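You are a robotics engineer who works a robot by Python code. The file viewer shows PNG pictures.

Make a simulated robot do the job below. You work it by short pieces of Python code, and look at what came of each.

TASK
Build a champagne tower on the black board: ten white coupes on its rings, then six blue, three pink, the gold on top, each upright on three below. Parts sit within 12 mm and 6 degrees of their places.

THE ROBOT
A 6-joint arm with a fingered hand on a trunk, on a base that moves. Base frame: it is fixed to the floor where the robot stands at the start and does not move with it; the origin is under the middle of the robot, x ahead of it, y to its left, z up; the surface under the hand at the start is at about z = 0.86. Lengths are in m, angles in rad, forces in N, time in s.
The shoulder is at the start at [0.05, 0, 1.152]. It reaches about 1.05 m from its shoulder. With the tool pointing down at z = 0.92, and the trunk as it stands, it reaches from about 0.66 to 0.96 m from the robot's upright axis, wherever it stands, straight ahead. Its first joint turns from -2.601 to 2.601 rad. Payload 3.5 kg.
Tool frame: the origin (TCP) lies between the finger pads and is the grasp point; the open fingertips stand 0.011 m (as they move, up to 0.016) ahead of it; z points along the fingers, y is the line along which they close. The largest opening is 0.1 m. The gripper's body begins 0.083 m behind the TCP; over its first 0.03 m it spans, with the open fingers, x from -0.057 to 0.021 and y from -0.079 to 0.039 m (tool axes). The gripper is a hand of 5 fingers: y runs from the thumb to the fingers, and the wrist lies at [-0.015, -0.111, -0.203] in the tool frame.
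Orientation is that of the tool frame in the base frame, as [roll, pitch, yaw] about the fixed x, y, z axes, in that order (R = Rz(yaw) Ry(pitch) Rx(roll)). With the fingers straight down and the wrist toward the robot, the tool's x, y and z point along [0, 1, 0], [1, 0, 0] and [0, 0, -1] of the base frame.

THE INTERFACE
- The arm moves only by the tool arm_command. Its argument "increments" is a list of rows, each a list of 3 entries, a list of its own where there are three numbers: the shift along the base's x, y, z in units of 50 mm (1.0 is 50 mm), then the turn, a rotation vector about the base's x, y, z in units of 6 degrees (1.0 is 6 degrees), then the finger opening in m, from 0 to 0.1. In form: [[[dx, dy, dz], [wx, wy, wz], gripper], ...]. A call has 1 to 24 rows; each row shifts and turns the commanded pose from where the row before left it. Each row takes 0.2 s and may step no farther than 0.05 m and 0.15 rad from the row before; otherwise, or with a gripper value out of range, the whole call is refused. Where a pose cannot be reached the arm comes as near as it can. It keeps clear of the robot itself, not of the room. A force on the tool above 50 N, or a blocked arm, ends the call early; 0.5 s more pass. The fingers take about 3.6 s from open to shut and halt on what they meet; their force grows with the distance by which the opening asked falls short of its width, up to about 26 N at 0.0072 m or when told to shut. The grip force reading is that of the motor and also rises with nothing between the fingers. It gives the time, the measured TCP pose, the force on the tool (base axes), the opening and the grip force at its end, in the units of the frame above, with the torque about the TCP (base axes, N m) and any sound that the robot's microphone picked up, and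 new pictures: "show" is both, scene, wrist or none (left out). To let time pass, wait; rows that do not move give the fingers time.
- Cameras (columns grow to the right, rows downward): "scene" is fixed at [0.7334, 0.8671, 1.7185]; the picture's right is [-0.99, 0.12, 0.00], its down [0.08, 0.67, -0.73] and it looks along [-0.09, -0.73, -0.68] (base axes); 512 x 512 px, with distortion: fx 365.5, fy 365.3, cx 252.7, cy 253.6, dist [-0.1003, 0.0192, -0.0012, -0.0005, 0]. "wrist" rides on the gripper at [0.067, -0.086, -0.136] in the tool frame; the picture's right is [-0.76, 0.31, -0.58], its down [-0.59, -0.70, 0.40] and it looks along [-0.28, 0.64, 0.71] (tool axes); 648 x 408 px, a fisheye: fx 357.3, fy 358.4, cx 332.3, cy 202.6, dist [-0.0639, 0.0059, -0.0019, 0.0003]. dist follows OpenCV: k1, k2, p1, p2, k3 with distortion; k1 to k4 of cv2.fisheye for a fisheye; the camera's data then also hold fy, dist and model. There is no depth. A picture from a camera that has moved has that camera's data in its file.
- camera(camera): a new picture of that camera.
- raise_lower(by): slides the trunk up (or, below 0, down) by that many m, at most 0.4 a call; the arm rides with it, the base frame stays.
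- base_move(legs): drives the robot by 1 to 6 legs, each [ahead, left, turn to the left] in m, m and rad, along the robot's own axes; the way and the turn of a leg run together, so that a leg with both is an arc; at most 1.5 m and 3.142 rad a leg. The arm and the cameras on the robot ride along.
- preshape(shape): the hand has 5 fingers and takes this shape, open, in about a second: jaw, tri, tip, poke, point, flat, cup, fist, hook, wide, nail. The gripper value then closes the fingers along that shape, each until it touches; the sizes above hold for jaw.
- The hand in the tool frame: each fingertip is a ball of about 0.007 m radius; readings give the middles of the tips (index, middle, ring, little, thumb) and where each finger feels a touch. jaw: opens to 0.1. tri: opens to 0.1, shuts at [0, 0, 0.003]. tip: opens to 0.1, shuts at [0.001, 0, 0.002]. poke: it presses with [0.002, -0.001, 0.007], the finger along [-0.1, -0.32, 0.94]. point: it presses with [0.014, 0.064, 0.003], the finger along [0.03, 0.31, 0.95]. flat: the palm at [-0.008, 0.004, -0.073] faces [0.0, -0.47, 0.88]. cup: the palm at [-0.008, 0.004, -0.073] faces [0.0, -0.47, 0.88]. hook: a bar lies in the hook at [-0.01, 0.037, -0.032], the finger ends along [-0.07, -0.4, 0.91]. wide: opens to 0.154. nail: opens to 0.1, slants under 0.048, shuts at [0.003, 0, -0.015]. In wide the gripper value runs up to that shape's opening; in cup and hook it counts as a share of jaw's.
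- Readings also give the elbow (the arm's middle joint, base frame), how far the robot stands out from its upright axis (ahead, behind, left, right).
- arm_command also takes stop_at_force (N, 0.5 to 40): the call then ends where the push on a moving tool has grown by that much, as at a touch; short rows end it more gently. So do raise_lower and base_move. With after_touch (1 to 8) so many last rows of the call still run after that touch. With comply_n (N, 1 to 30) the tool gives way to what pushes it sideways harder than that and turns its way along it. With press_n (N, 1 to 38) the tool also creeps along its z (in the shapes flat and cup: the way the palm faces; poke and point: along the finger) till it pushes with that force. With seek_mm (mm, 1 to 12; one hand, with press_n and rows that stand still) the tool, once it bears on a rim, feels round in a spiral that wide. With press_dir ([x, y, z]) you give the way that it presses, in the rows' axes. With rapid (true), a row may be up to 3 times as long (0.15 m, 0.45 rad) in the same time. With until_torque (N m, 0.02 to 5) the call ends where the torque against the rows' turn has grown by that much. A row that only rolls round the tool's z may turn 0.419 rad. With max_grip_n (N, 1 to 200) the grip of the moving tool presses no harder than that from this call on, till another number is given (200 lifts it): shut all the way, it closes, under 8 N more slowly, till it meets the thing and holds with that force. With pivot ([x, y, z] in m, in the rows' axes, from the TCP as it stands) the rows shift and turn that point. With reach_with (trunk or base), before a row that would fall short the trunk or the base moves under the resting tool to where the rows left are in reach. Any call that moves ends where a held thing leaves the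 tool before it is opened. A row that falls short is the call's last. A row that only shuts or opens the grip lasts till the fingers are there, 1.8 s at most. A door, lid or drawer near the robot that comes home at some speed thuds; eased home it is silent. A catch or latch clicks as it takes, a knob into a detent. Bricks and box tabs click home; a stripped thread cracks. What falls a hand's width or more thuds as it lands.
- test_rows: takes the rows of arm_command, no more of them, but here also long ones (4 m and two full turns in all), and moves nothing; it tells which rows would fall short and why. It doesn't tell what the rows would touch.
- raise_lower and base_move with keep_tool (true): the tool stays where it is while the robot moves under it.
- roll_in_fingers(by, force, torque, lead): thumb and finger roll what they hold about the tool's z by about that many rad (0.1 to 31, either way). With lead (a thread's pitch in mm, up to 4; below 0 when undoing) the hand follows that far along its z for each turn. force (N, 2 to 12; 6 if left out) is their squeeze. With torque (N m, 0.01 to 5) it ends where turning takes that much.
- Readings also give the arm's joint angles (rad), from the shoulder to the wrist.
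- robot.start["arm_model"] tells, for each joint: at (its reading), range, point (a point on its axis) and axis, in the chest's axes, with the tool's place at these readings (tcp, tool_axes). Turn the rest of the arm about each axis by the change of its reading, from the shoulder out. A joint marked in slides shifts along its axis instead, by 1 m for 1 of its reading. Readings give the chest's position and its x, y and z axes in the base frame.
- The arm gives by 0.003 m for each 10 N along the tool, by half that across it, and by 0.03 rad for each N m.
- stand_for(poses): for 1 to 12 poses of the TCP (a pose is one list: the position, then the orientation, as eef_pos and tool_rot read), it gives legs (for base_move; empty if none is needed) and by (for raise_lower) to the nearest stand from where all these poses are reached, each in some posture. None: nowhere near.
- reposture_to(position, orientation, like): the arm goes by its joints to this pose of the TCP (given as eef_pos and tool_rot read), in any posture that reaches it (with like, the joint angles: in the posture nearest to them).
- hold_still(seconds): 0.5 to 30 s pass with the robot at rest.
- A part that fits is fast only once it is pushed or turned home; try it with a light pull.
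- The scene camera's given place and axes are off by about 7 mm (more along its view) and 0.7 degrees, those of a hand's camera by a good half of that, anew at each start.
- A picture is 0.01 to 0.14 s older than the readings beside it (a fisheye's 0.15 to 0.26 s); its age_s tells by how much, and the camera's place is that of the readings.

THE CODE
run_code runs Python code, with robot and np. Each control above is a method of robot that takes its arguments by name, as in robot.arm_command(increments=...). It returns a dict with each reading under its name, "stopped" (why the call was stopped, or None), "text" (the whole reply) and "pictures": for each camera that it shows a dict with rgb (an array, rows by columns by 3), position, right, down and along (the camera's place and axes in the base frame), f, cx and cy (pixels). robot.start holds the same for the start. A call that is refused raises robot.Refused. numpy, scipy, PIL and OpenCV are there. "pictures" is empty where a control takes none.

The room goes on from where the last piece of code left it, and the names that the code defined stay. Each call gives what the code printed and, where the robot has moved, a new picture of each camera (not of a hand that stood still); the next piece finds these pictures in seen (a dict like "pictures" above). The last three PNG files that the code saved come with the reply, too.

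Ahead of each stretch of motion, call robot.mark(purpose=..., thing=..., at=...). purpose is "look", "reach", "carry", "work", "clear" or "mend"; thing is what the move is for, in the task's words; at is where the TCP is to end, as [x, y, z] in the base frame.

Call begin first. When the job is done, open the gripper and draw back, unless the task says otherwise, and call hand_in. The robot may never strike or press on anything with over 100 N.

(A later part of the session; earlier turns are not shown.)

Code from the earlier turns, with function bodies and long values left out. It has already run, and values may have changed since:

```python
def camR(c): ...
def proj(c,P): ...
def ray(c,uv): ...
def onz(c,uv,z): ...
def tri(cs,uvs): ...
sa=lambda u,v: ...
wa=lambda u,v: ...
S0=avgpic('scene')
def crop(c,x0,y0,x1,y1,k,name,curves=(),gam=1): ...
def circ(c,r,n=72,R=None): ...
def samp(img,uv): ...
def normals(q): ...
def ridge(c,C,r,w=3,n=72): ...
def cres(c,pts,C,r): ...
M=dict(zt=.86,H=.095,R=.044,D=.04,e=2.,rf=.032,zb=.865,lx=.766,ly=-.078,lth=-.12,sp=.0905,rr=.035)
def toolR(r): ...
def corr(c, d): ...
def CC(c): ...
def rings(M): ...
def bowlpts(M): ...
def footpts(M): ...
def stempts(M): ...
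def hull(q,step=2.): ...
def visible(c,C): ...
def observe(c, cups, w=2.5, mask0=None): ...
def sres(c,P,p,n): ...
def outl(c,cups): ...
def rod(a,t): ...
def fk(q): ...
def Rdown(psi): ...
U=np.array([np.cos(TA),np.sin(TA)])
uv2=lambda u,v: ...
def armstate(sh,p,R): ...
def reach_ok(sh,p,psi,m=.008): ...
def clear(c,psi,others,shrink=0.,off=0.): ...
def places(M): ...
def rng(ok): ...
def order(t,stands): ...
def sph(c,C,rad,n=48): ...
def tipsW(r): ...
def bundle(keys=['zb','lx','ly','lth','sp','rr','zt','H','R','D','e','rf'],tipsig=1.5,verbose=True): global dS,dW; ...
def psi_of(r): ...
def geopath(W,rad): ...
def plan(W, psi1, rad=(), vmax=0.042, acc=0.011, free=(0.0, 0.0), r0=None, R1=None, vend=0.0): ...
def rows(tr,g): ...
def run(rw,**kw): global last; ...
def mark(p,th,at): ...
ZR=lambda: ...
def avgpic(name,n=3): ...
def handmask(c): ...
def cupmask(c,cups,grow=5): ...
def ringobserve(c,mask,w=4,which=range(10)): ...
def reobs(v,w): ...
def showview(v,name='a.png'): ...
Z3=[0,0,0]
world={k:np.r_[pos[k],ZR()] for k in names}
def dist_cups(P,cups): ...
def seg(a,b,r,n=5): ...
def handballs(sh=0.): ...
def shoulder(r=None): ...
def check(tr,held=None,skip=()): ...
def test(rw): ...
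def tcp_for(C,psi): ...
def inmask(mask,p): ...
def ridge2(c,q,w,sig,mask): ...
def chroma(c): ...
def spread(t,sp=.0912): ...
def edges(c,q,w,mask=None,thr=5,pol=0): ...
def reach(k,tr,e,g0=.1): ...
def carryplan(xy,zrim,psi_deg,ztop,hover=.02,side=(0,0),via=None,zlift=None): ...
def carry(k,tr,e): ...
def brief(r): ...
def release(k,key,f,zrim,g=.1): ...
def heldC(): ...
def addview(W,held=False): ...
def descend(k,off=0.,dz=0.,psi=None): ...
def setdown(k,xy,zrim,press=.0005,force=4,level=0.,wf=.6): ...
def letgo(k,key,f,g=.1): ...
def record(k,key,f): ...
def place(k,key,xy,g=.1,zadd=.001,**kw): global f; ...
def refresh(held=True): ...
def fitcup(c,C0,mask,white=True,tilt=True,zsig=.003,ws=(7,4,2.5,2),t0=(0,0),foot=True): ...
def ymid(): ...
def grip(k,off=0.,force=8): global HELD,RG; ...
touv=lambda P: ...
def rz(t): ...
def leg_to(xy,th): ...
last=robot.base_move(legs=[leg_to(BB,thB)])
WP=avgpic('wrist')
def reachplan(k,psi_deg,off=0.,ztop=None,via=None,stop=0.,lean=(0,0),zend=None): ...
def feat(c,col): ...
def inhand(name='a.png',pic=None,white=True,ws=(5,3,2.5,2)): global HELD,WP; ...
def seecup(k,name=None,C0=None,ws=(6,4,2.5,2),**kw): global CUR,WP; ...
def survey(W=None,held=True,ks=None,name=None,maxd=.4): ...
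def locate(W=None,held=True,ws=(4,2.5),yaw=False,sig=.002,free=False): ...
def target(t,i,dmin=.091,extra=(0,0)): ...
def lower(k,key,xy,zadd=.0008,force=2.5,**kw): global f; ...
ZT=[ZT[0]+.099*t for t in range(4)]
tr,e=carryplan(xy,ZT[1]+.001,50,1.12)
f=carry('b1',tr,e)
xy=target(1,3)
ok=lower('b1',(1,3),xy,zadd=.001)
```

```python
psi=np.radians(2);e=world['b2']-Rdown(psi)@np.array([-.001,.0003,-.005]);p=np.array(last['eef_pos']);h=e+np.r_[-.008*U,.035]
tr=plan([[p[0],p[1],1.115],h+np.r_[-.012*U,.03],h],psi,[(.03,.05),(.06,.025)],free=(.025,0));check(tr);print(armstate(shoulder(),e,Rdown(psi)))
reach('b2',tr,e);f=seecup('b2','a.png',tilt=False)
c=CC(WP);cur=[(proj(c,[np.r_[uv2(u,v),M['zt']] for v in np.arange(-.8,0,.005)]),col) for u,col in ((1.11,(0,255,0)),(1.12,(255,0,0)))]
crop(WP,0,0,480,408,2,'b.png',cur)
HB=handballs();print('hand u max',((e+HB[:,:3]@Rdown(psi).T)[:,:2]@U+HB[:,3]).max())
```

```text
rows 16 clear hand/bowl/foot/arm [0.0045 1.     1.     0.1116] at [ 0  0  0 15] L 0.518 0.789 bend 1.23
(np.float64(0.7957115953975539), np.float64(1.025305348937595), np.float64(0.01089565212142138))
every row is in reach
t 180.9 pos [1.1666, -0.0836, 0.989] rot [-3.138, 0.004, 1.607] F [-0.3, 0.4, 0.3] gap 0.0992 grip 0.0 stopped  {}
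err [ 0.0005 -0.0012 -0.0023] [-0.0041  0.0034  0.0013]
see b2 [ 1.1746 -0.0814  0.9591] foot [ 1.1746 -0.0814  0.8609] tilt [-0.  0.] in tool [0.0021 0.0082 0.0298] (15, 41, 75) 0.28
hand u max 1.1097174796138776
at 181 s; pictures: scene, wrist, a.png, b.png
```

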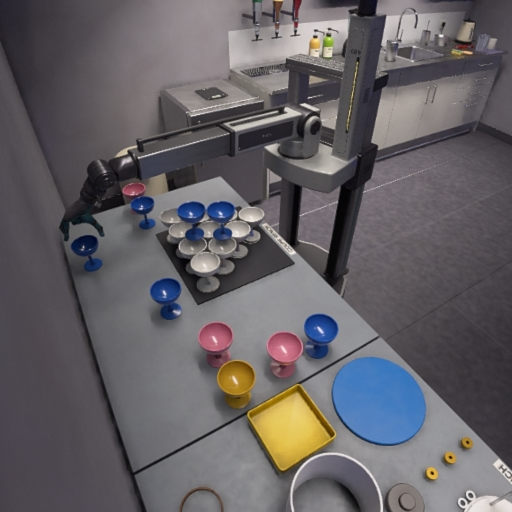

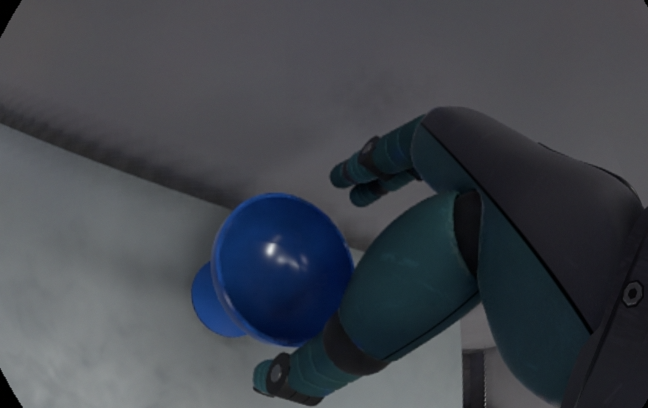

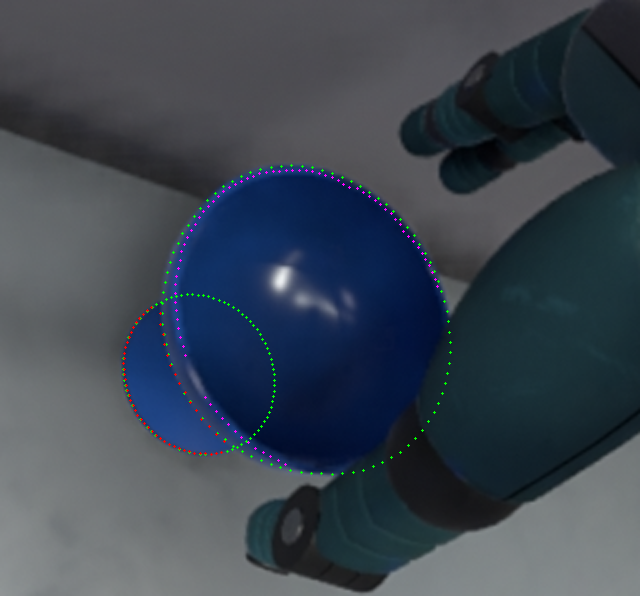

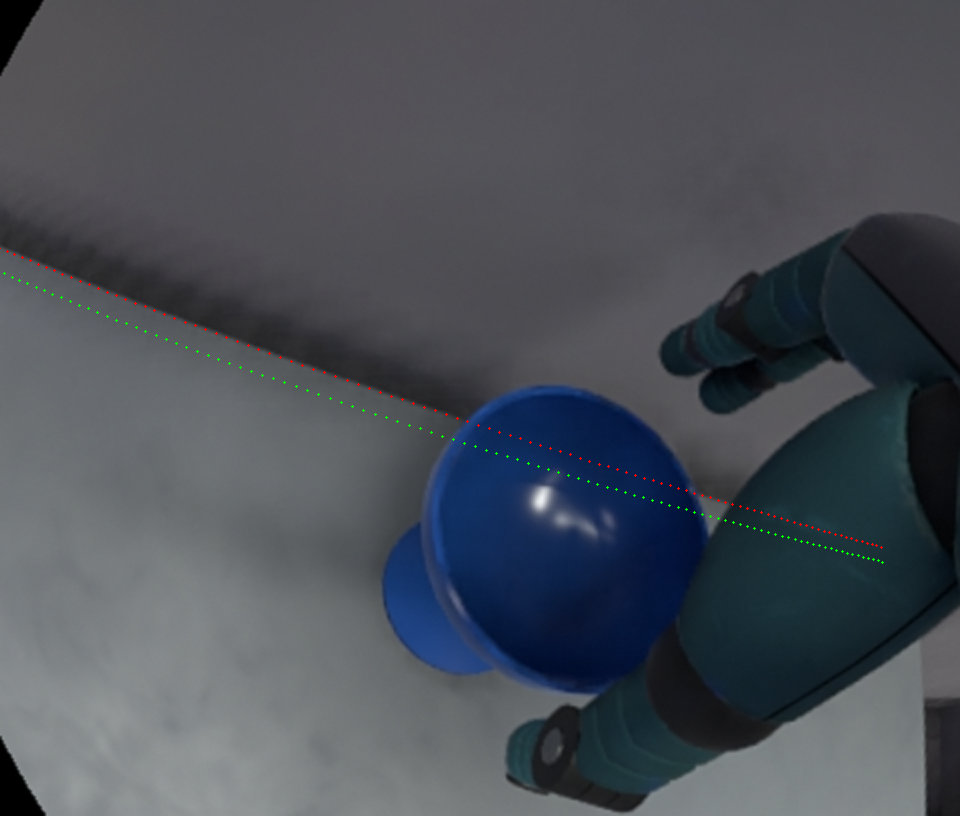

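```python
world['b2'][:2]=f['C'][:2]*.6+world['b2'][:2]*.4
descend('b2',off=-.001,dz=.0);grip('b2',off=-.001);zg=last['eef_pos'][2]
xy=target(1,5);tr,e=carryplan(xy,ZT[1]+.001,0,1.12,zlift=1.09,via=[[.90,.04,1.12]]);assert check(tr,True)[:,:4].min()>.006
f=carry('b2',tr,e);refresh()
```

```text
rows 6 clear hand/bowl/foot/arm [0.004  1.     1.     0.0952] at [5 0 0 5] L 0.79 0.795 bend 1.07
t 182.5 pos [1.1727, -0.0789, 0.9578] rot [3.134, -0.003, 1.609] F [0.0, -0.3, -0.6] gap 0.0992 grip 0.1 stopped  {}
err [-0.0013  0.001   0.0015]
see b2 [ 1.1749 -0.0795  0.9592] foot [ 1.1749 -0.0795  0.8609] tilt [-0.  0.] in tool [-0.0007  0.0022 -0.0013] (13, 45, 46) 0.28
Traceback (most recent call last):
  File "code49", line 3, in <module>
    descend('b2',off=-.001,dz=.0);grip('b2',off=-.001);zg=last['eef_pos'][2]
                                  ~~~~^^^^^^^^^^^^^^^^
  File "code30", line 33, in grip
    assert abs(t[0]-off)<.0035 and abs(t[1])<.004 and -.009<t[2]<-.0025
           ^^^^^^^^^^^^^^^^^^^^^^^^^^^^^^^^^^^^^^^^^^^^^^^^^^^^^^^^^^^^
AssertionError
at 183 s; pictures: scene, wrist
```

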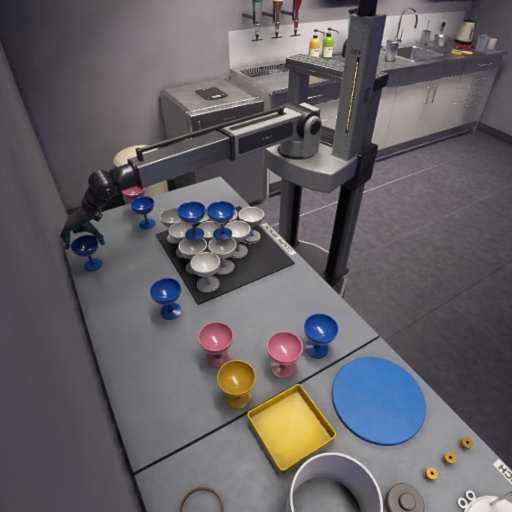

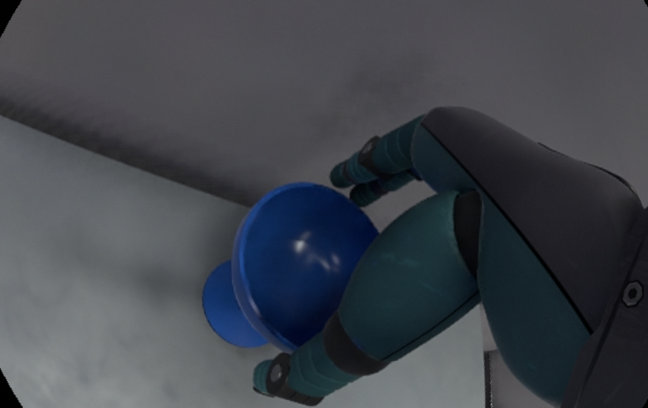

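```python
run([[[.0006/.05,0,-.002/.05],Z3,.1],[[.0004/.05,0,-.0012/.05],Z3,.1]])
grip('b2',off=-.001);zg=last['eef_pos'][2]
xy=target(1,5);tr,e=carryplan(xy,ZT[1]+.001,0,1.12,zlift=1.09,via=[[.90,.04,1.12]]);assert check(tr,True)[:,:4].min()>.006
f=carry('b2',tr,e);refresh()
```

```text
t 183.1 pos [1.1753, -0.0793, 0.955] rot [3.134, -0.003, 1.609] F [0.0, 0.7, 0.0] gap 0.0992 grip 0.1 stopped  {}
see b2 [ 1.1753 -0.0821  0.959 ] foot [ 1.1753 -0.0821  0.8607] tilt [-0.  0.] in tool [-0.0028 -0.     -0.004 ] (15, 47, 46) 0.31
t 185.0 pos [1.1752, -0.0793, 0.955] rot [3.134, -0.003, 1.609] F [0.1, 0.8, -0.7] gap 0.0842 grip 7.9 stopped  {'mean force': [-0.02, -0.13, 0.13], 'touch': [[0.0075, 0.0394, -0.0036], [-0.0074, 0.0416, 0.0041], None, None, [-0.0009, -0.0438, 0.0023]]}
held: rim [ 1.1749 -0.0823  0.9604] foot [ 1.1752 -0.0824  0.8621] tilt deg [-0.17  0.08] in tool [-0.0029 -0.0003 -0.0054] ymid -0.0013 [0.26 0.27] n (13, 45, 40) rms 0.27 sdz 0.0007
[[0.0087, 0.0473, 0.003], [-0.0089, 0.0466, 0.0039], [-0.023, -0.0184, -0.0471], [-0.0307, -0.0168, -0.0554], [0.0001, -0.0495, 0.0031]]
target [0.7747 0.0157] off centroid [0.0006 0.0008] off place [-0.0001  0.0042]
rows 19 clear hand/bowl/foot/arm [0.026  0.0087 0.0218 0.095 ] at [18 18 18  0] L 0.598 0.8 bend 1.49
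rows 19 clear hand/bowl/foot/arm [0.026  0.0087 0.0218 0.095 ] at [18 18 18  0] L 0.598 0.8 bend 1.49
every row is in reach
t 189.9 pos [0.7738, 0.0192, 1.0834] rot [-3.136, 0.0, 1.569] F [-0.6, 0.2, -0.6] gap 0.0845 grip 7.8 stopped  {'touch': [[0.0086, 0.0392, -0.0037], [-0.0072, 0.042, 0.0042], None, None, [-0.0006, -0.0452, 0.0028]]}
err [-0.0012  0.0006  0.001 ] [ 0.      0.0056 -0.0018]
[[0.0087, 0.0473, 0.003], [-0.0089, 0.0466, 0.0039], [-0.0227, -0.0203, -0.0549], [-0.0325, -0.0169, -0.0631], [0.0003, -0.0499, 0.0029]]
held: rim [0.7727 0.0156 1.088 ] foot [0.7718 0.015  0.9898] tilt deg [0.51 0.35] in tool [-0.0036 -0.0011 -0.0046] ymid -0.0015 [0.35 0.19] n (10, 42, 48) rms 0.27 sdz 0.0007
locate mm [ 0.7  0.4 -0.9  0.1] rings 0 cups 2 n 116 rms 0.29
  w7 diff mm [-1.2 -0.2  0.3] (0, 0, 29) 0.3 [0.5 0.5 2.9]
  w8 diff mm [-0.9 -0.7  1.7] (0, 0, 86) 0.2 [0.3 0.2 0.7]
at 190 s; pictures: scene, wrist, a.png, b.png
```

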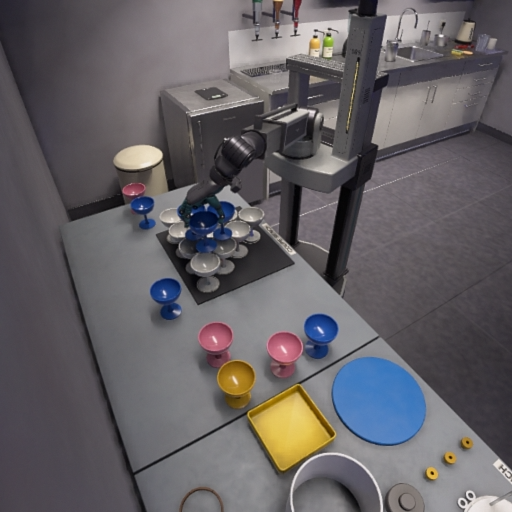

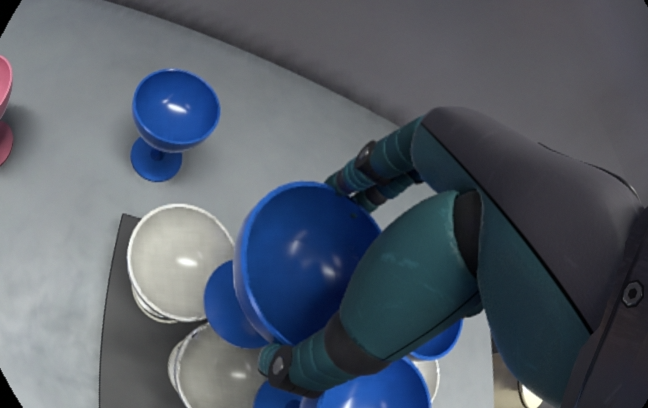

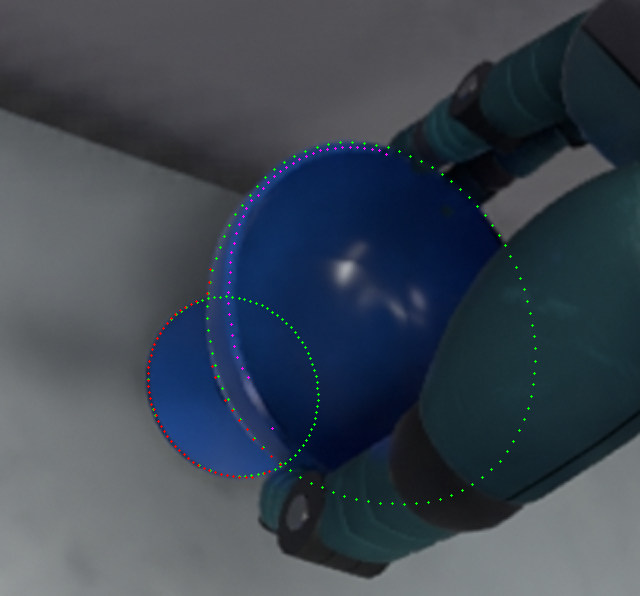

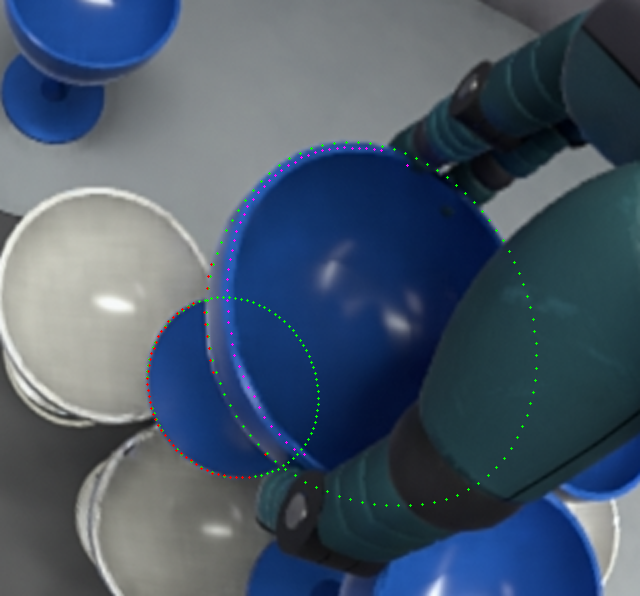

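```python
xy=target(1,5);ok=lower('b2',(1,5),xy,zadd=.001);print(ok)
if ok: letgo('b2',(1,5),f);o=survey(held=False)
PL=places(M)
def minL(sh,p): 
    az=np.arctan2(*(p-sh)[1::-1]);return armstate(sh,p,Rdown(az-.13))[0]
for u in (.04,.05,.06,.07):
  for v in (-.26,-.28,-.30,-.32):
    sh=np.r_[uv2(u,v),1.1515]
    print(u,v,'p0 %.3f g %.3f'%(minL(sh,world['p0']+[0,0,.08]),minL(sh,world['g']+[0,0,.08])),'apex',np.round(armstate(sh,np.r_[PL[1][2],1.063],Rdown(np.radians(-62))),3),'1,1',np.round(armstate(sh,np.r_[PL[1][1],1.063],Rdown(np.radians(-7)))[0],3),'2,1',np.round(armstate(sh,np.r_[PL[2][1],1.162],Rdown(np.radians(-7)))[0],3))
```

```text
target [0.7746 0.0157] off centroid [0.0006 0.0008] off place [-0.0001  0.0042]
locate mm [ 0.6  0.3 -1.1  0.1] rings 0 cups 2 n 116 rms 0.28
rows 7 clear hand/bowl/foot/arm [0.0152 0.004  0.0018 0.141 ] at [6 6 6 6] L 0.595 0.599 bend 1.47
t 191.9 pos [0.7763, 0.0185, 1.0643] rot [-3.136, 0.0, 1.568] F [0.9, -1.1, 0.5] gap 0.0845 grip 7.9 stopped stopped in row 8: the force on the tool changed by as much as was aske {'touch': [[0.0078, 0.0397, -0.0041], [-0.0076, 0.0409, 0.0041], None, None, [-0.002, -0.045, 0.0017]]}
aim [0.7741 0.0153] err [ 0.0006 -0.0008  0.0011] rot err [ 0.     0.    -0.001]
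held: rim [0.7758 0.017  1.069 ] foot [0.775  0.0164 0.9708] tilt deg [0.47 0.36] in tool [-0.0015 -0.0005 -0.0047] ymid -0.0015 [0.36 0.15] n (9, 42, 48) rms 0.26 sdz 0.0007
locate mm [ 0.2 -0.9 -1.5  0.1] rings 0 cups 2 n 110 rms 0.28
true rim [0.776  0.0161 1.0675] foot [0.7752 0.0155 0.9693] tcp rise 0.10930000000000006
True
t 193.6 pos [0.7763, 0.0186, 1.0641] rot [-3.136, 0.0, 1.569] F [-0.8, -0.4, -0.5] gap 0.099 grip 0.0 stopped  {'mean force': [-0.02, -0.18, 0.05]}
see b2 [0.7752 0.0167 1.069 ] foot [0.7752 0.0167 0.9708] tilt [ 0. -0.] in tool [-0.0019 -0.0011 -0.0049] (13, 45, 50) 0.28
locate mm [ 0.  -0.9 -1.6  0.1] rings 0 cups 2 n 109 rms 0.29
rim z 1.0674
off place [0.0005 0.0043] {'b3': 0.0914, 'b1': 0.091}
  b4 diff mm [ 2.   2.2 -1.6] (26, 55, 120) 0.2 [0.4 0.2 0.5]
  w7 diff mm [-1.   0.9  0.3] (0, 0, 26) 0.29 [0.6 0.6 2.9]
  w8 diff mm [-0.1  0.8  2.1] (0, 0, 82) 0.17 [0.2 0.2 0.6]
  b2 diff mm [0.3 0.8 1.7] (12, 0, 50) 0.27 [0.5 0.1 0.9]
0.04 -0.26 p0 0.819 g 0.784 apex [0.51  1.684 0.226] 1,1 0.523 2,1 0.522
0.04 -0.28 p0 0.808 g 0.793 apex [0.51  1.708 0.226] 1,1 0.519 2,1 0.519
0.04 -0.3 p0 0.797 g 0.802 apex [0.51  1.732 0.226] 1,1 0.515 2,1 0.517
0.04 -0.32 p0 0.787 g 0.812 apex [0.512 1.755 0.226] 1,1 0.512 2,1 0.516
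0.05 -0.26 p0 0.811 g 0.775 apex [0.5   1.688 0.231] 1,1 0.514 2,1 0.513
0.05 -0.28 p0 0.800 g 0.784 apex [0.5   1.712 0.231] 1,1 0.509 2,1 0.51
0.05 -0.3 p0 0.789 g 0.793 apex [0.5   1.736 0.231] 1,1 0.505 2,1 0.508
0.05 -0.32 p0 0.779 g 0.803 apex [0.502 1.76  0.23 ] 1,1 0.502 2,1 0.507
0.06 -0.26 p0 0.802 g 0.766 apex [0.49  1.691 0.236] 1,1 0.504 2,1 0.504
0.06 -0.28 p0 0.791 g 0.775 apex [0.49  1.716 0.236] 1,1 0.5 2,1 0.501
0.06 -0.3 p0 0.781 g 0.785 apex [0.491 1.74  0.235] 1,1 0.496 2,1 0.499
0.06 -0.32 p0 0.770 g 0.794 apex [0.492 1.765 0.235] 1,1 0.493 2,1 0.498
0.07 -0.26 p0 0.794 g 0.757 apex [0.481 1.694 0.24 ] 1,1 0.495 2,1 0.495
0.07 -0.28 p0 0.783 g 0.766 apex [0.48 1.72 0.24] 1,1 0.49 2,1 0.492
0.07 -0.3 p0 0.772 g 0.776 apex [0.481 1.745 0.24 ] 1,1 0.486 2,1 0.49
0.07 -0.32 p0 0.762 g 0.786 apex [0.483 1.77  0.239] 1,1 0.483 2,1 0.489
at 194 s; pictures: scene, wrist, b.png, c.png
```

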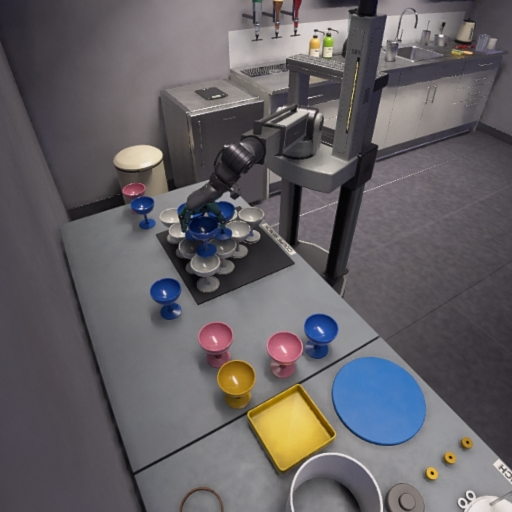

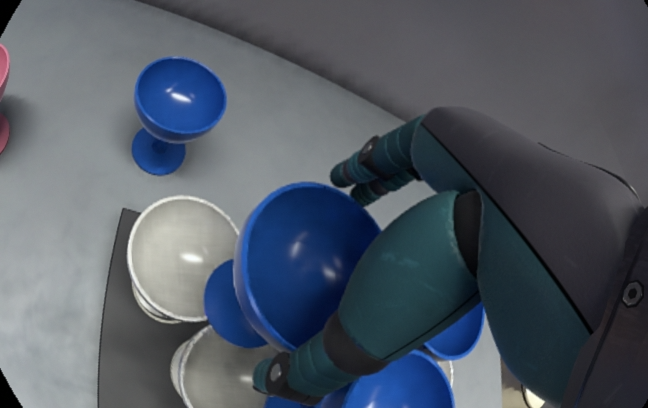

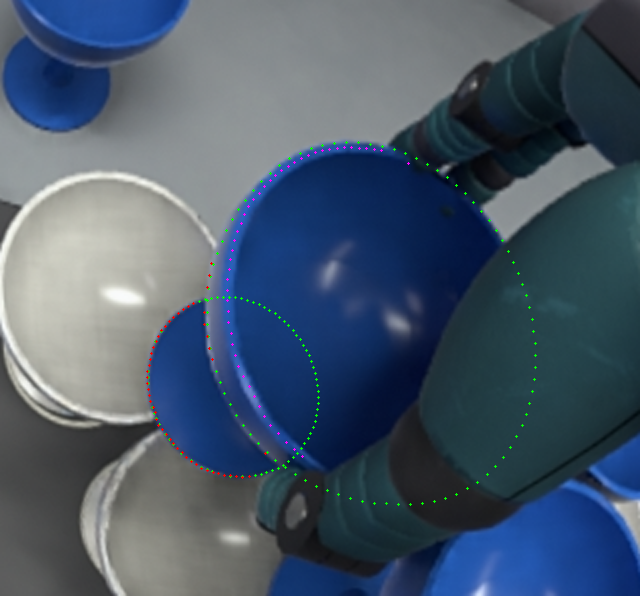

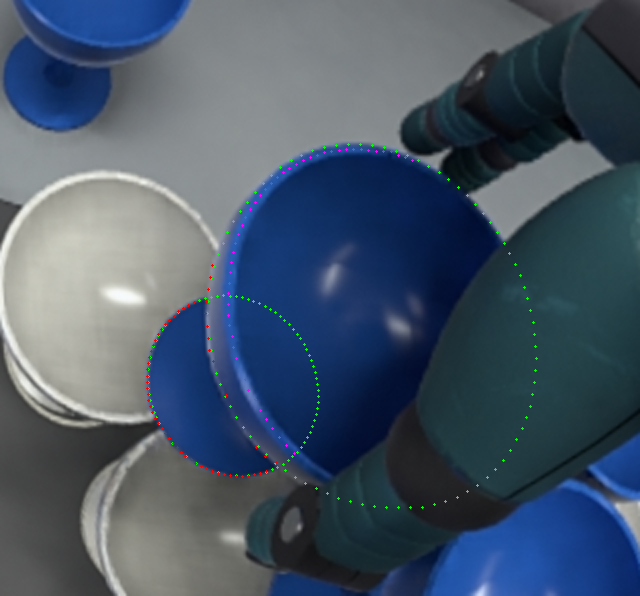

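```python
thC=0.;BC=uv2(.054,-.295)-[.051,0];p=np.array(last['eef_pos'])
tr=plan([[p[0],p[1],1.12],[p[0]+.04,p[1]+.01,1.13]],np.radians(18),[(.035,.04)],free=(.025,0));check(tr);rw=rows(tr,.1);assert test(rw)
mark('reach','blue coupe',world['b0']-[0,0,.005]);run(rw)
assert last['eef_pos'][2]>1.12
last=robot.base_move(legs=[leg_to(BC,thC)]);brief(last);print(last['robot x, y, heading'],BC,touv(shoulder()))
WP=avgpic('wrist');d=locate(held=False,free=True);o=survey(held=False,name='a.png',maxd=.5)
tr,e=reachplan('b0',-18,off=-.001,zend=1.04) if False else (None,None)
```

```text
rows 7 clear hand/bowl/foot/arm [0.0047 1.     1.     0.1427] at [0 0 0 0] L 0.595 0.617 bend 1.47
every row is in reach
t 195.5 pos [0.8155, 0.0273, 1.1289] rot [-3.138, 0.001, 1.885] F [0.4, -0.3, 0.4] gap 0.099 grip 0.1 stopped  {}
t 198.6 pos [0.8426, -0.1176, 1.1297] rot [-3.137, 0.002, 1.19] F [-0.9, 0.6, 0.1] gap 0.099 grip 0.0 stopped  {}
[0.1169, -0.2502, 0.004] [ 0.1148 -0.2499] [[ 0.0533 -0.2949]]
locate mm [ 1.6 -0.7 -2.   0.3] rings 0 cups 8 n 397 rms 0.33
  w0 diff mm [-1.4 -0.3  0.9] (0, 0, 100) 0.22 [0.4 0.5 0.9]
  w1 diff mm [-0.7 -0.6 -0.1] (0, 0, 20) 0.11 [1.1 1.2 3. ]
  w4 diff mm [-0.9  1.   0. ] (0, 0, 24) 0.12 [0.8 0.6 3. ]
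  b1 diff mm [-1.5  0.7  1.1] (0, 0, 112) 0.22 [0.1 0.1 0.3]
  b2 diff mm [-1.4  1.   1.3] (0, 0, 49) 0.12 [0.2 0.2 1.2]
at 199 s; pictures: scene, wrist, a.png
```

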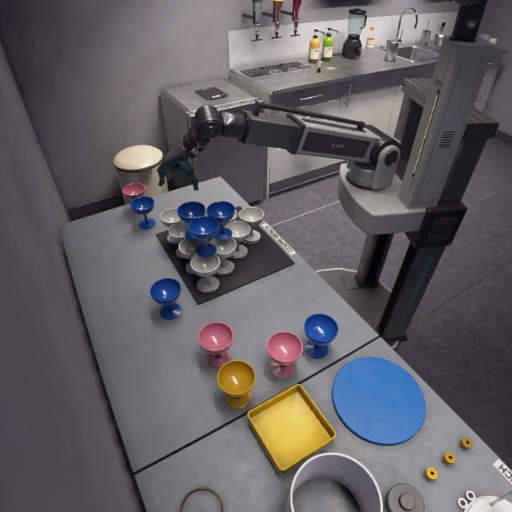

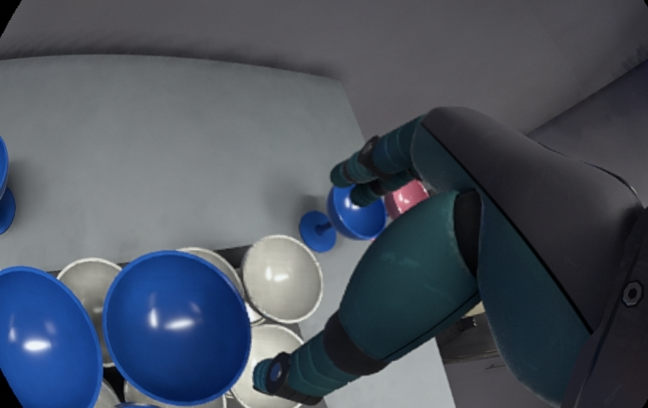

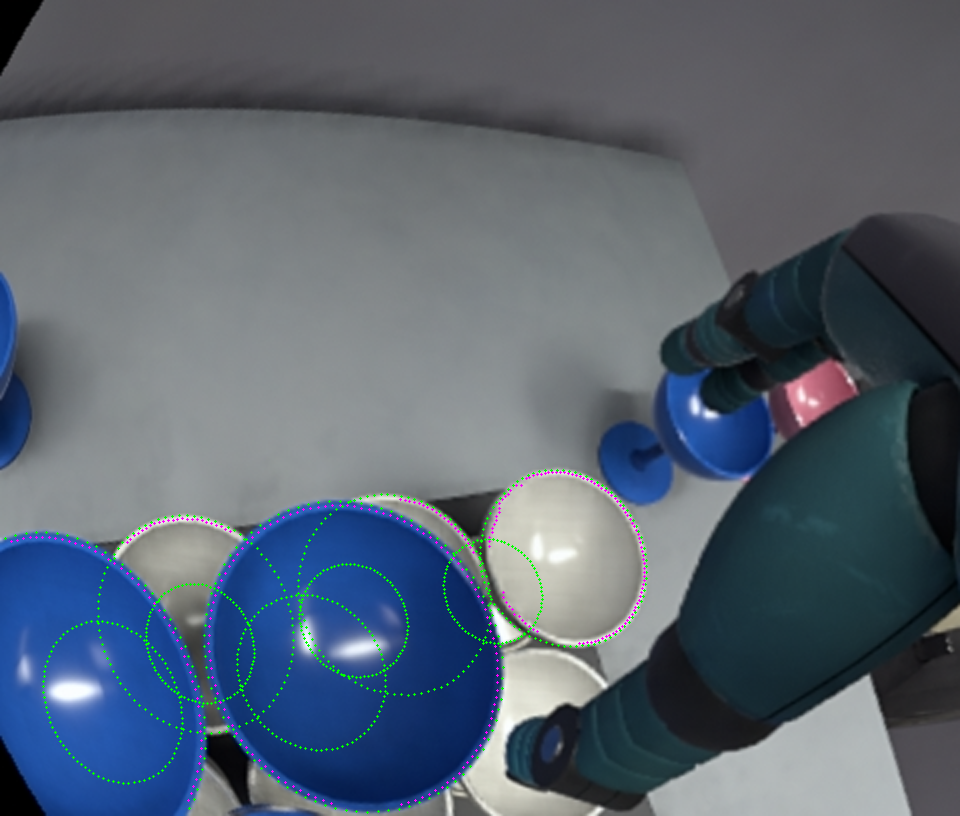

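```python
psi=np.radians(-10);e=world['b0']-Rdown(psi)@np.array([-.001,.0003,-.0055]);p=np.array(last['eef_pos'])
tr=plan([[.92,-.20,1.125],e+[0,0,.10],e],psi,[(.05,.05),(.05,.06)],free=(0,.035));o=check(tr,skip=['b0']);assert o[:,0].min()>.012
reach('b0',tr,e);grip('b0',off=-.001);zg=last['eef_pos'][2]
xy=target(1,1);tr,e=carryplan(xy,ZT[1]+.001,-7,1.12,zlift=1.115,via=[[.82,-.21,1.125]]);assert check(tr,True)[:,:4].min()>.006
f=carry('b0',tr,e);refresh()
```

```text
rows 13 clear hand/bowl/foot/arm [0.0241 1.     1.     0.1419] at [12  0  0 12] L 0.62 0.728 bend 1.35
every row is in reach
t 202.2 pos [1.0031, -0.2899, 0.9548] rot [-3.14, 0.003, 1.395] F [0.2, -0.8, -0.3] gap 0.099 grip 0.0 stopped  {}
err [ 0.0009 -0.0009 -0.001 ] [-0.0027  0.0021 -0.0013]
see b0 [ 1.0035 -0.2891  0.9607] foot [ 1.0035 -0.2891  0.8624] tilt [-0. -0.] in tool [ 0.0008  0.0003 -0.0059] (16, 45, 50) 0.29
t 204.1 pos [1.0028, -0.29, 0.9551] rot [-3.14, 0.003, 1.395] F [-0.4, 0.3, 0.4] gap 0.0788 grip 7.9 stopped  {'mean force': [-0.07, 0.15, 0.26], 'touch': [[0.0075, 0.039, -0.004], [-0.006, 0.0391, 0.0034], None, None, [-0.0015, -0.0471, 0.0031]]}
held: rim [ 0.9981 -0.2896  0.9611] foot [ 0.9983 -0.2895  0.8629] tilt deg [-0.13 -0.09] in tool [-0.0005 -0.0047 -0.006 ] ymid -0.004 [-0.28 -0.21] n (19, 44, 49) rms 0.27 sdz 0.0006
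[[0.009, 0.0439, 0.0034], [-0.009, 0.0443, 0.0045], [-0.0242, -0.0182, -0.0452], [-0.0319, -0.0173, -0.0539], [0.0002, -0.0521, 0.0024]]
target [ 0.7549 -0.1428] off centroid [0. 0.] off place [-0.0008  0.0001]
rows 16 clear hand/bowl/foot/arm [0.0242 0.0097 0.0218 0.1426] at [ 0 15 15  0] L 0.51 0.731 bend 1.27
rows 16 clear hand/bowl/foot/arm [0.0242 0.0097 0.0218 0.1426] at [ 0 15 15  0] L 0.51 0.731 bend 1.27
every row is in reach
t 207.9 pos [0.7584, -0.1421, 1.0826] rot [3.138, -0.007, 1.45] F [0.3, -0.8, 0.1] gap 0.0788 grip 7.8 stopped  {'touch': [[0.0081, 0.0394, -0.0045], [-0.0068, 0.0393, 0.0043], None, None, [0.0006, -0.0466, 0.0034]]}
err [-0.0013  0.0008  0.0008] [ 0.0065 -0.0044  0.0014]
[[0.009, 0.0439, 0.0034], [-0.009, 0.0443, 0.0045], [-0.0225, -0.0183, -0.0552], [-0.0325, -0.0169, -0.063], [0.0007, -0.0519, 0.0031]]
held: rim [ 0.7556 -0.1421  1.0879] foot [ 0.7572 -0.1382  0.9898] tilt deg [-0.89 -2.31] in tool [-0.0003 -0.0027 -0.0053] ymid -0.0039 [-2.  -0.4] n (20, 25, 50) rms 0.33 sdz 0.0006
locate mm [ 0.2  1.  -2.5 -0.1] rings 0 cups 8 n 451 rms 0.33
  w3 diff mm [-0.3 -2.2  0.1] (0, 0, 24) 0.22 [0.6 0.6 2.9]
  w6 diff mm [-0.2 -1.3  1.3] (0, 0, 32) 0.15 [0.6 0.3 0.8]
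  w7 diff mm [-0.2  0.   0.5] (0, 0, 37) 0.1 [0.3 1.2 2.6]
  b3 diff mm [-0.3 -1.   2.2] (0, 0, 109) 0.2 [0.1 0.1 0.2]
  b1 diff mm [ 0.5 -0.7  1.8] (10, 0, 114) 0.23 [0.2 0.1 0.2]
  b2 diff mm [ 0.3 -0.5  2.2] (16, 0, 101) 0.23 [0.2 0.1 0.3]
at 208 s; pictures: scene, wrist, a.png, b.png
```

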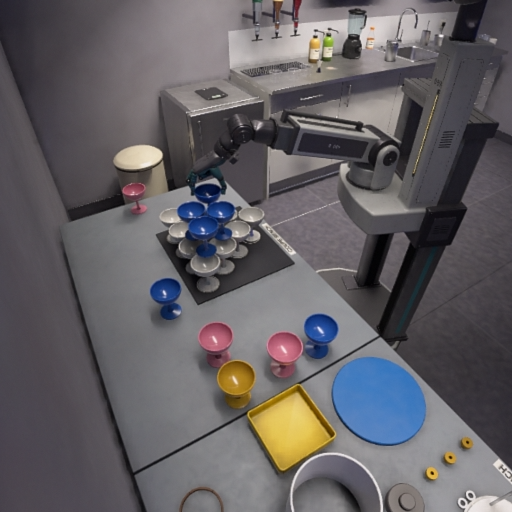

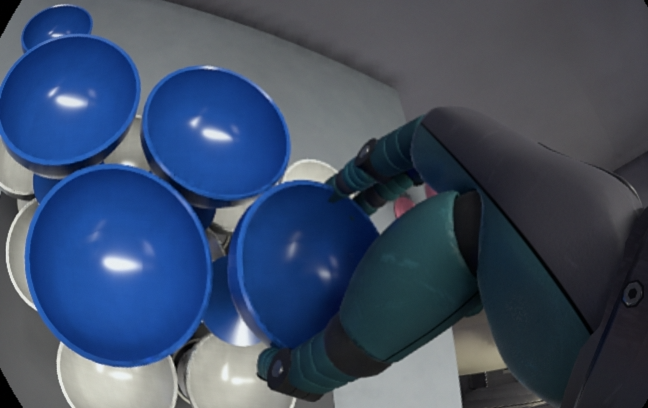

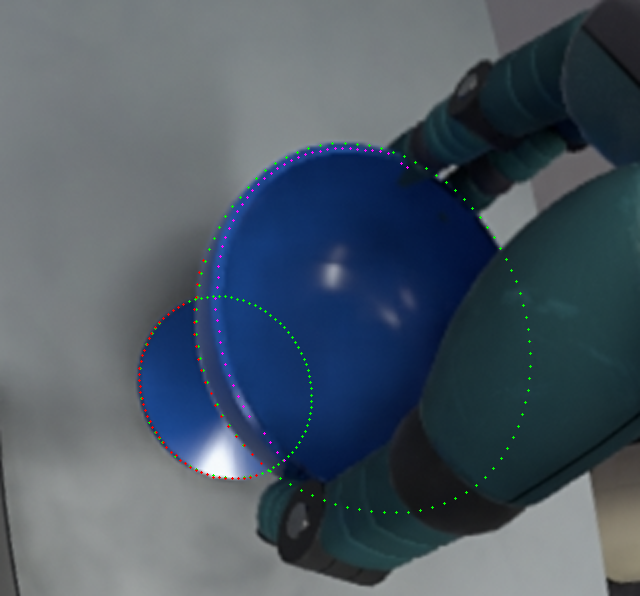

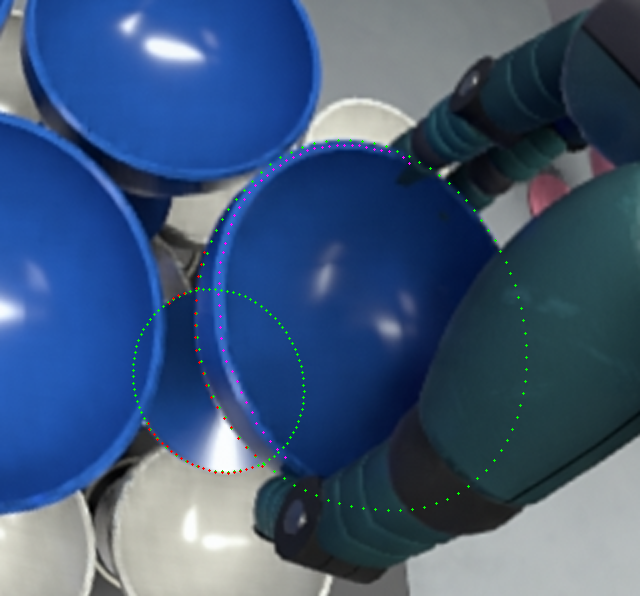

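```python
xy=target(1,1);ok=lower('b0',(1,1),xy,zadd=.0008,level=.6,wf=.9);print(ok)
```

```text
target [ 0.7549 -0.1428] off centroid [0. 0.] off place [-0.0008  0.0001]
locate mm [ 0.2  0.9 -2.2  0.1] rings 0 cups 8 n 452 rms 0.3
rows 7 clear hand/bowl/foot/arm [0.023  0.0069 0.0022 0.1615] at [4 6 6 6] L 0.505 0.508 bend 1.22
t 209.8 pos [0.7581, -0.1444, 1.0625] rot [-3.141, 0.019, 1.448] F [0.3, -0.9, 0.4] gap 0.0788 grip 8.2 stopped  {'mean force': [-0.05, -0.24, 0.98], 'touch': [[0.0089, 0.0392, -0.0038], [-0.0072, 0.0393, 0.0042], None, None, [-0.0011, -0.0468, 0.0034]]}
aim [ 0.7547 -0.1437] err [ 0.0012  0.0008 -0.0004] rot err [-0.0011 -0.002  -0.002 ]
held: rim [ 0.7553 -0.1457  1.068 ] foot [ 0.7559 -0.1459  0.9698] tilt deg [-0.32  0.1 ] in tool [-0.0018 -0.0026 -0.0055] ymid -0.0041 [-1.03 -0.36] n (16, 23, 50) rms 0.28 sdz 0.0005
locate mm [-0.1  1.1 -1.3 -0.2] rings 0 cups 6 n 384 rms 0.3
true rim [ 0.7552 -0.1446  1.0667] foot [ 0.7557 -0.1447  0.9684] tcp rise 0.10740000000000005
True
at 210 s; pictures: scene, wrist, b.png
```

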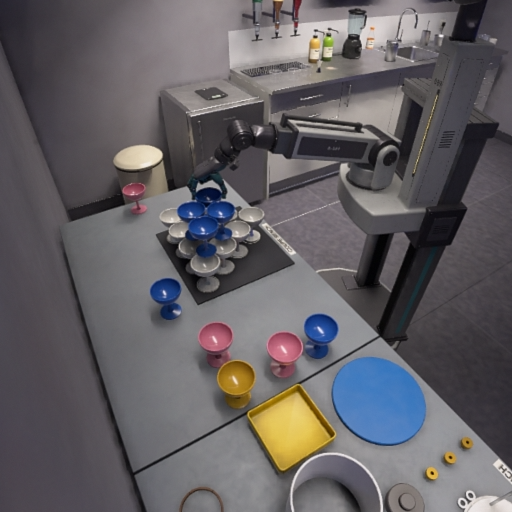

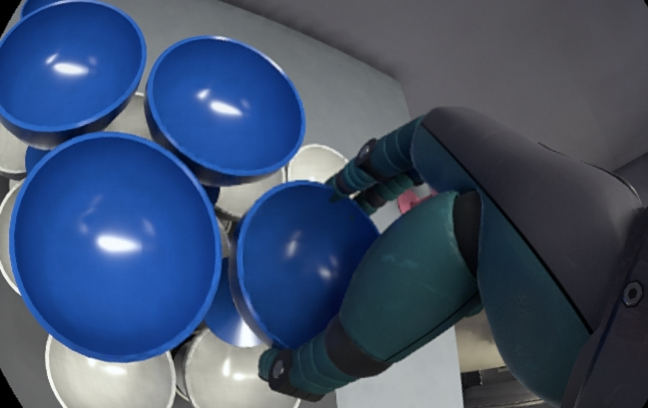

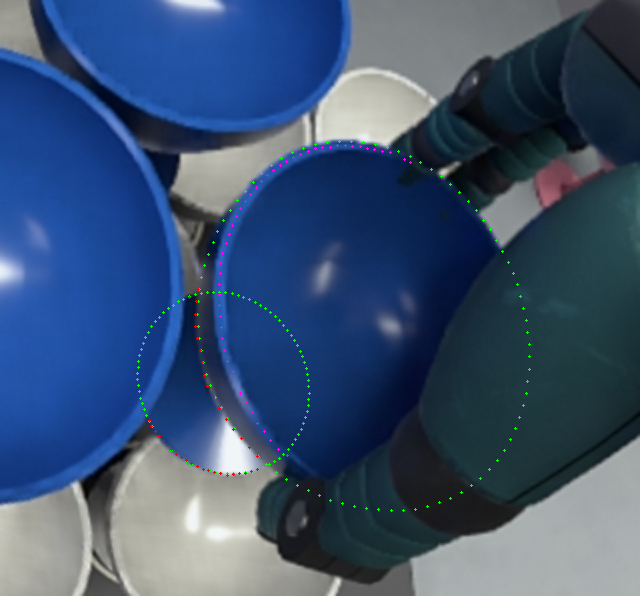

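```python
letgo('b0',(1,1),f)
tr,e=reachplan('b4',12,off=-.001,ztop=1.125,via=[[.85,.08,1.125]],zend=1.07);assert check(tr,skip=['b4'])[3:,[0,3]].min()>.02
reach('b4',tr,e);grip('b4',off=-.001);zg=last['eef_pos'][2]
xy=target(1,0);tr,e=carryplan(xy,ZT[1]+.001,48,1.125,zlift=1.11,via=[[.925,-.06,1.125]]);assert check(tr,True)[:,:4].min()>.006
f=carry('b4',tr,e);refresh()
```

```text
t 211.4 pos [0.7581, -0.1445, 1.0622] rot [-3.141, 0.019, 1.448] F [1.2, 0.0, -0.2] gap 0.0999 grip 0.1 stopped  {'mean force': [0.27, -0.02, 0.77]}
see b0 [ 0.7557 -0.1458  1.0677] foot [ 0.7557 -0.1458  0.9695] tilt [-0.  0.] in tool [-0.0017 -0.0022 -0.0055] (17, 26, 51) 0.3
locate mm [-0.2  1.2 -1.3 -0.2] rings 0 cups 6 n 381 rms 0.3
rim z 1.0664
off place [-0.0003 -0.0018] {'b3': 0.0941, 'b1': 0.0947}
rows 17 clear hand/bowl/foot/arm [0.0031 1.     1.     0.0495] at [ 0  0  0 16] L 0.506 0.725 bend 1.3
  hand clear by row [ 3.  9. 29. 44. 46. 46. 46. 46. 41. 44. 61. 76. 65. 49. 44. 44. 42.]
rows 17 clear hand/bowl/foot/arm [0.0031 1.     1.     0.0495] at [ 0  0  0 16] L 0.506 0.725 bend 1.3
rows 17 clear hand/bowl/foot/arm [0.0031 1.     1.     0.0495] at [ 0  0  0 16] L 0.506 0.725 bend 1.3
Traceback (most recent call last):
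  File "code55", line 3, in <module>
    tr,e=reachplan('b4',12,off=-.001,ztop=1.125,via=[[.85,.08,1.125]],zend=1.07);assert check(tr,skip=['b4'])[3:,[0,3]].min()>.02
                                                                                        ^^^^^^^^^^^^^^^^^^^^^^^^^^^^^^^^^^^^^^^^^
AssertionError
at 211 s; pictures: scene, wrist, c.png
```

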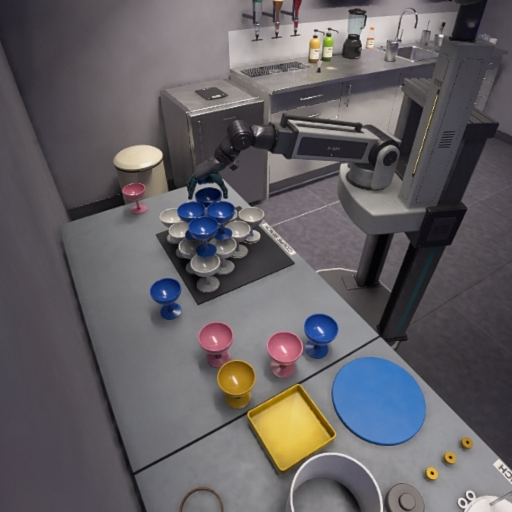

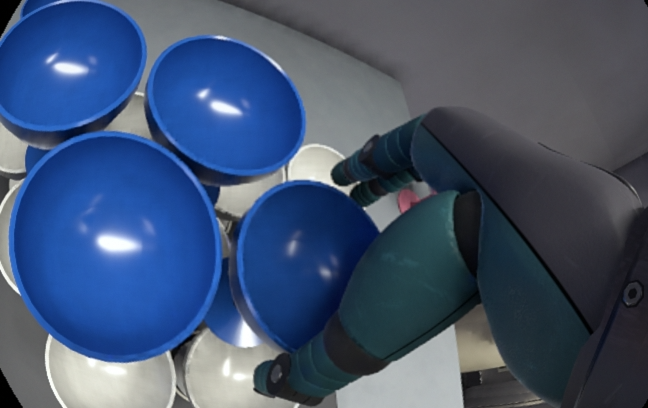

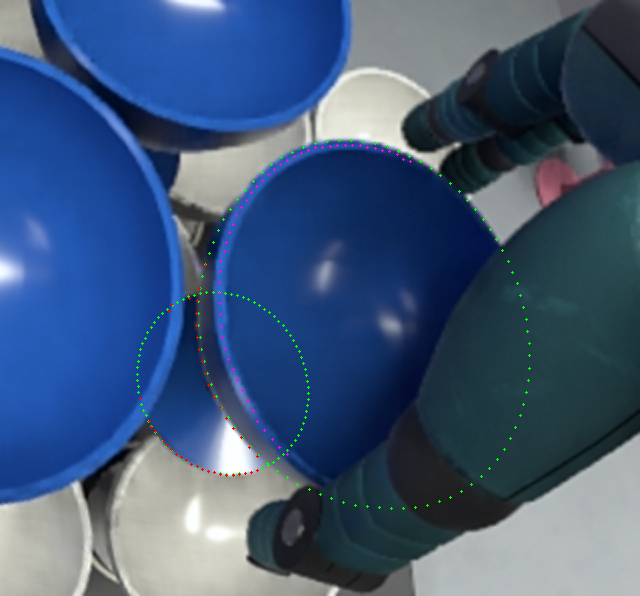

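```python
reach('b4',tr,e);grip('b4',off=-.001);zg=last['eef_pos'][2]
xy=target(1,0);tr,e=carryplan(xy,ZT[1]+.001,48,1.125,zlift=1.11,via=[[.925,-.06,1.125]]);assert check(tr,True)[:,:4].min()>.006
f=carry('b4',tr,e);refresh()
```

```text
every row is in reach
t 215.1 pos [0.8944, 0.1544, 0.9557] rot [3.141, 0.002, 1.783] F [0.8, -0.2, -0.2] gap 0.0999 grip 0.0 stopped  {}
err [-0.0006 -0.0008 -0.0006] [-0.0018 -0.001   0.0028]
see b4 [0.8958 0.155  0.9589] foot [0.8958 0.155  0.8606] tilt [-0.  0.] in tool [ 0.0003  0.0015 -0.0032] (14, 46, 53) 0.25
t 216.8 pos [0.8944, 0.1543, 0.956] rot [3.141, 0.002, 1.781] F [-0.3, 0.5, 0.0] gap 0.0771 grip 7.5 stopped  {'mean force': [0.06, -0.15, -0.1], 'touch': [[0.0076, 0.0429, -0.0041], [-0.0071, 0.0443, 0.0043], None, None, [0.0006, -0.0417, 0.0032]]}
held: rim [0.895  0.1549 0.9606] foot [0.8949 0.1552 0.8624] tilt deg [ 0.01 -0.16] in tool [ 0.0005  0.0007 -0.0046] ymid 0.0001 [-0.27  0.01] n (13, 45, 50) rms 0.25 sdz 0.0006
[[0.0089, 0.0484, 0.0024], [-0.0088, 0.0475, 0.0039], [-0.0238, -0.018, -0.0463], [-0.0316, -0.0175, -0.0552], [0.0001, -0.0478, 0.0026]]
target [ 0.8461 -0.1529] off centroid [ 0.0006 -0.0001] off place [0.0012 0.0009]
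rows 17 clear hand/bowl/foot/arm [0.0239 0.0087 0.0182 0.0508] at [16 16 12  0] L 0.631 0.729 bend 1.38
rows 17 clear hand/bowl/foot/arm [0.0239 0.0087 0.0182 0.0508] at [16 16 12  0] L 0.631 0.729 bend 1.38
every row is in reach
t 220.7 pos [0.8464, -0.1544, 1.0849] rot [-3.136, -0.001, 2.41] F [1.0, 0.1, 0.8] gap 0.0769 grip 7.7 stopped  {'touch': [[0.0089, 0.0418, -0.0041], [-0.0079, 0.0438, 0.0043], None, None, [0.0007, -0.0424, 0.0029]]}
err [ 0.0004 -0.0007  0.0017] [-0.0035  0.0045  0.0014]
[[0.0089, 0.0484, 0.0024], [-0.0088, 0.0475, 0.0039], [-0.0231, -0.0201, -0.0544], [-0.0323, -0.0168, -0.0617], [0.0001, -0.0478, 0.0026]]
held: rim [ 0.8466 -0.1538  1.0884] foot [ 0.8462 -0.1542  0.9902] tilt deg [0.23 0.24] in tool [ 0.0002  0.0005 -0.0035] ymid 0.0001 [0.05 0.01] n (14, 22, 50) rms 0.28 sdz 0.0006
locate mm [-0.1  0.6 -1.6 -0. ] rings 0 cups 8 n 490 rms 0.34
  w2 diff mm [ 0.1 -1.7 -0. ] (0, 0, 35) 0.19 [0.6 0.6 2.6]
  w3 diff mm [ 0.1 -1.9  0.7] (0, 0, 47) 0.14 [0.4 0.2 1. ]
  b3 diff mm [ 0.2 -0.5  1.4] (14, 0, 90) 0.18 [0.1 0.2 0.3]
  b1 diff mm [-0.1 -0.4  1.3] (14, 0, 120) 0.21 [0.1 0.2 0.2]
  b2 diff mm [0.4 0.2 1.1] (3, 0, 73) 0.2 [0.2 0.5 0.5]
  b0 diff mm [ 0.1 -0.6  1.7] (0, 0, 106) 0.18 [0.1 0.1 0.2]
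at 221 s; pictures: scene, wrist, a.png, b.png
```

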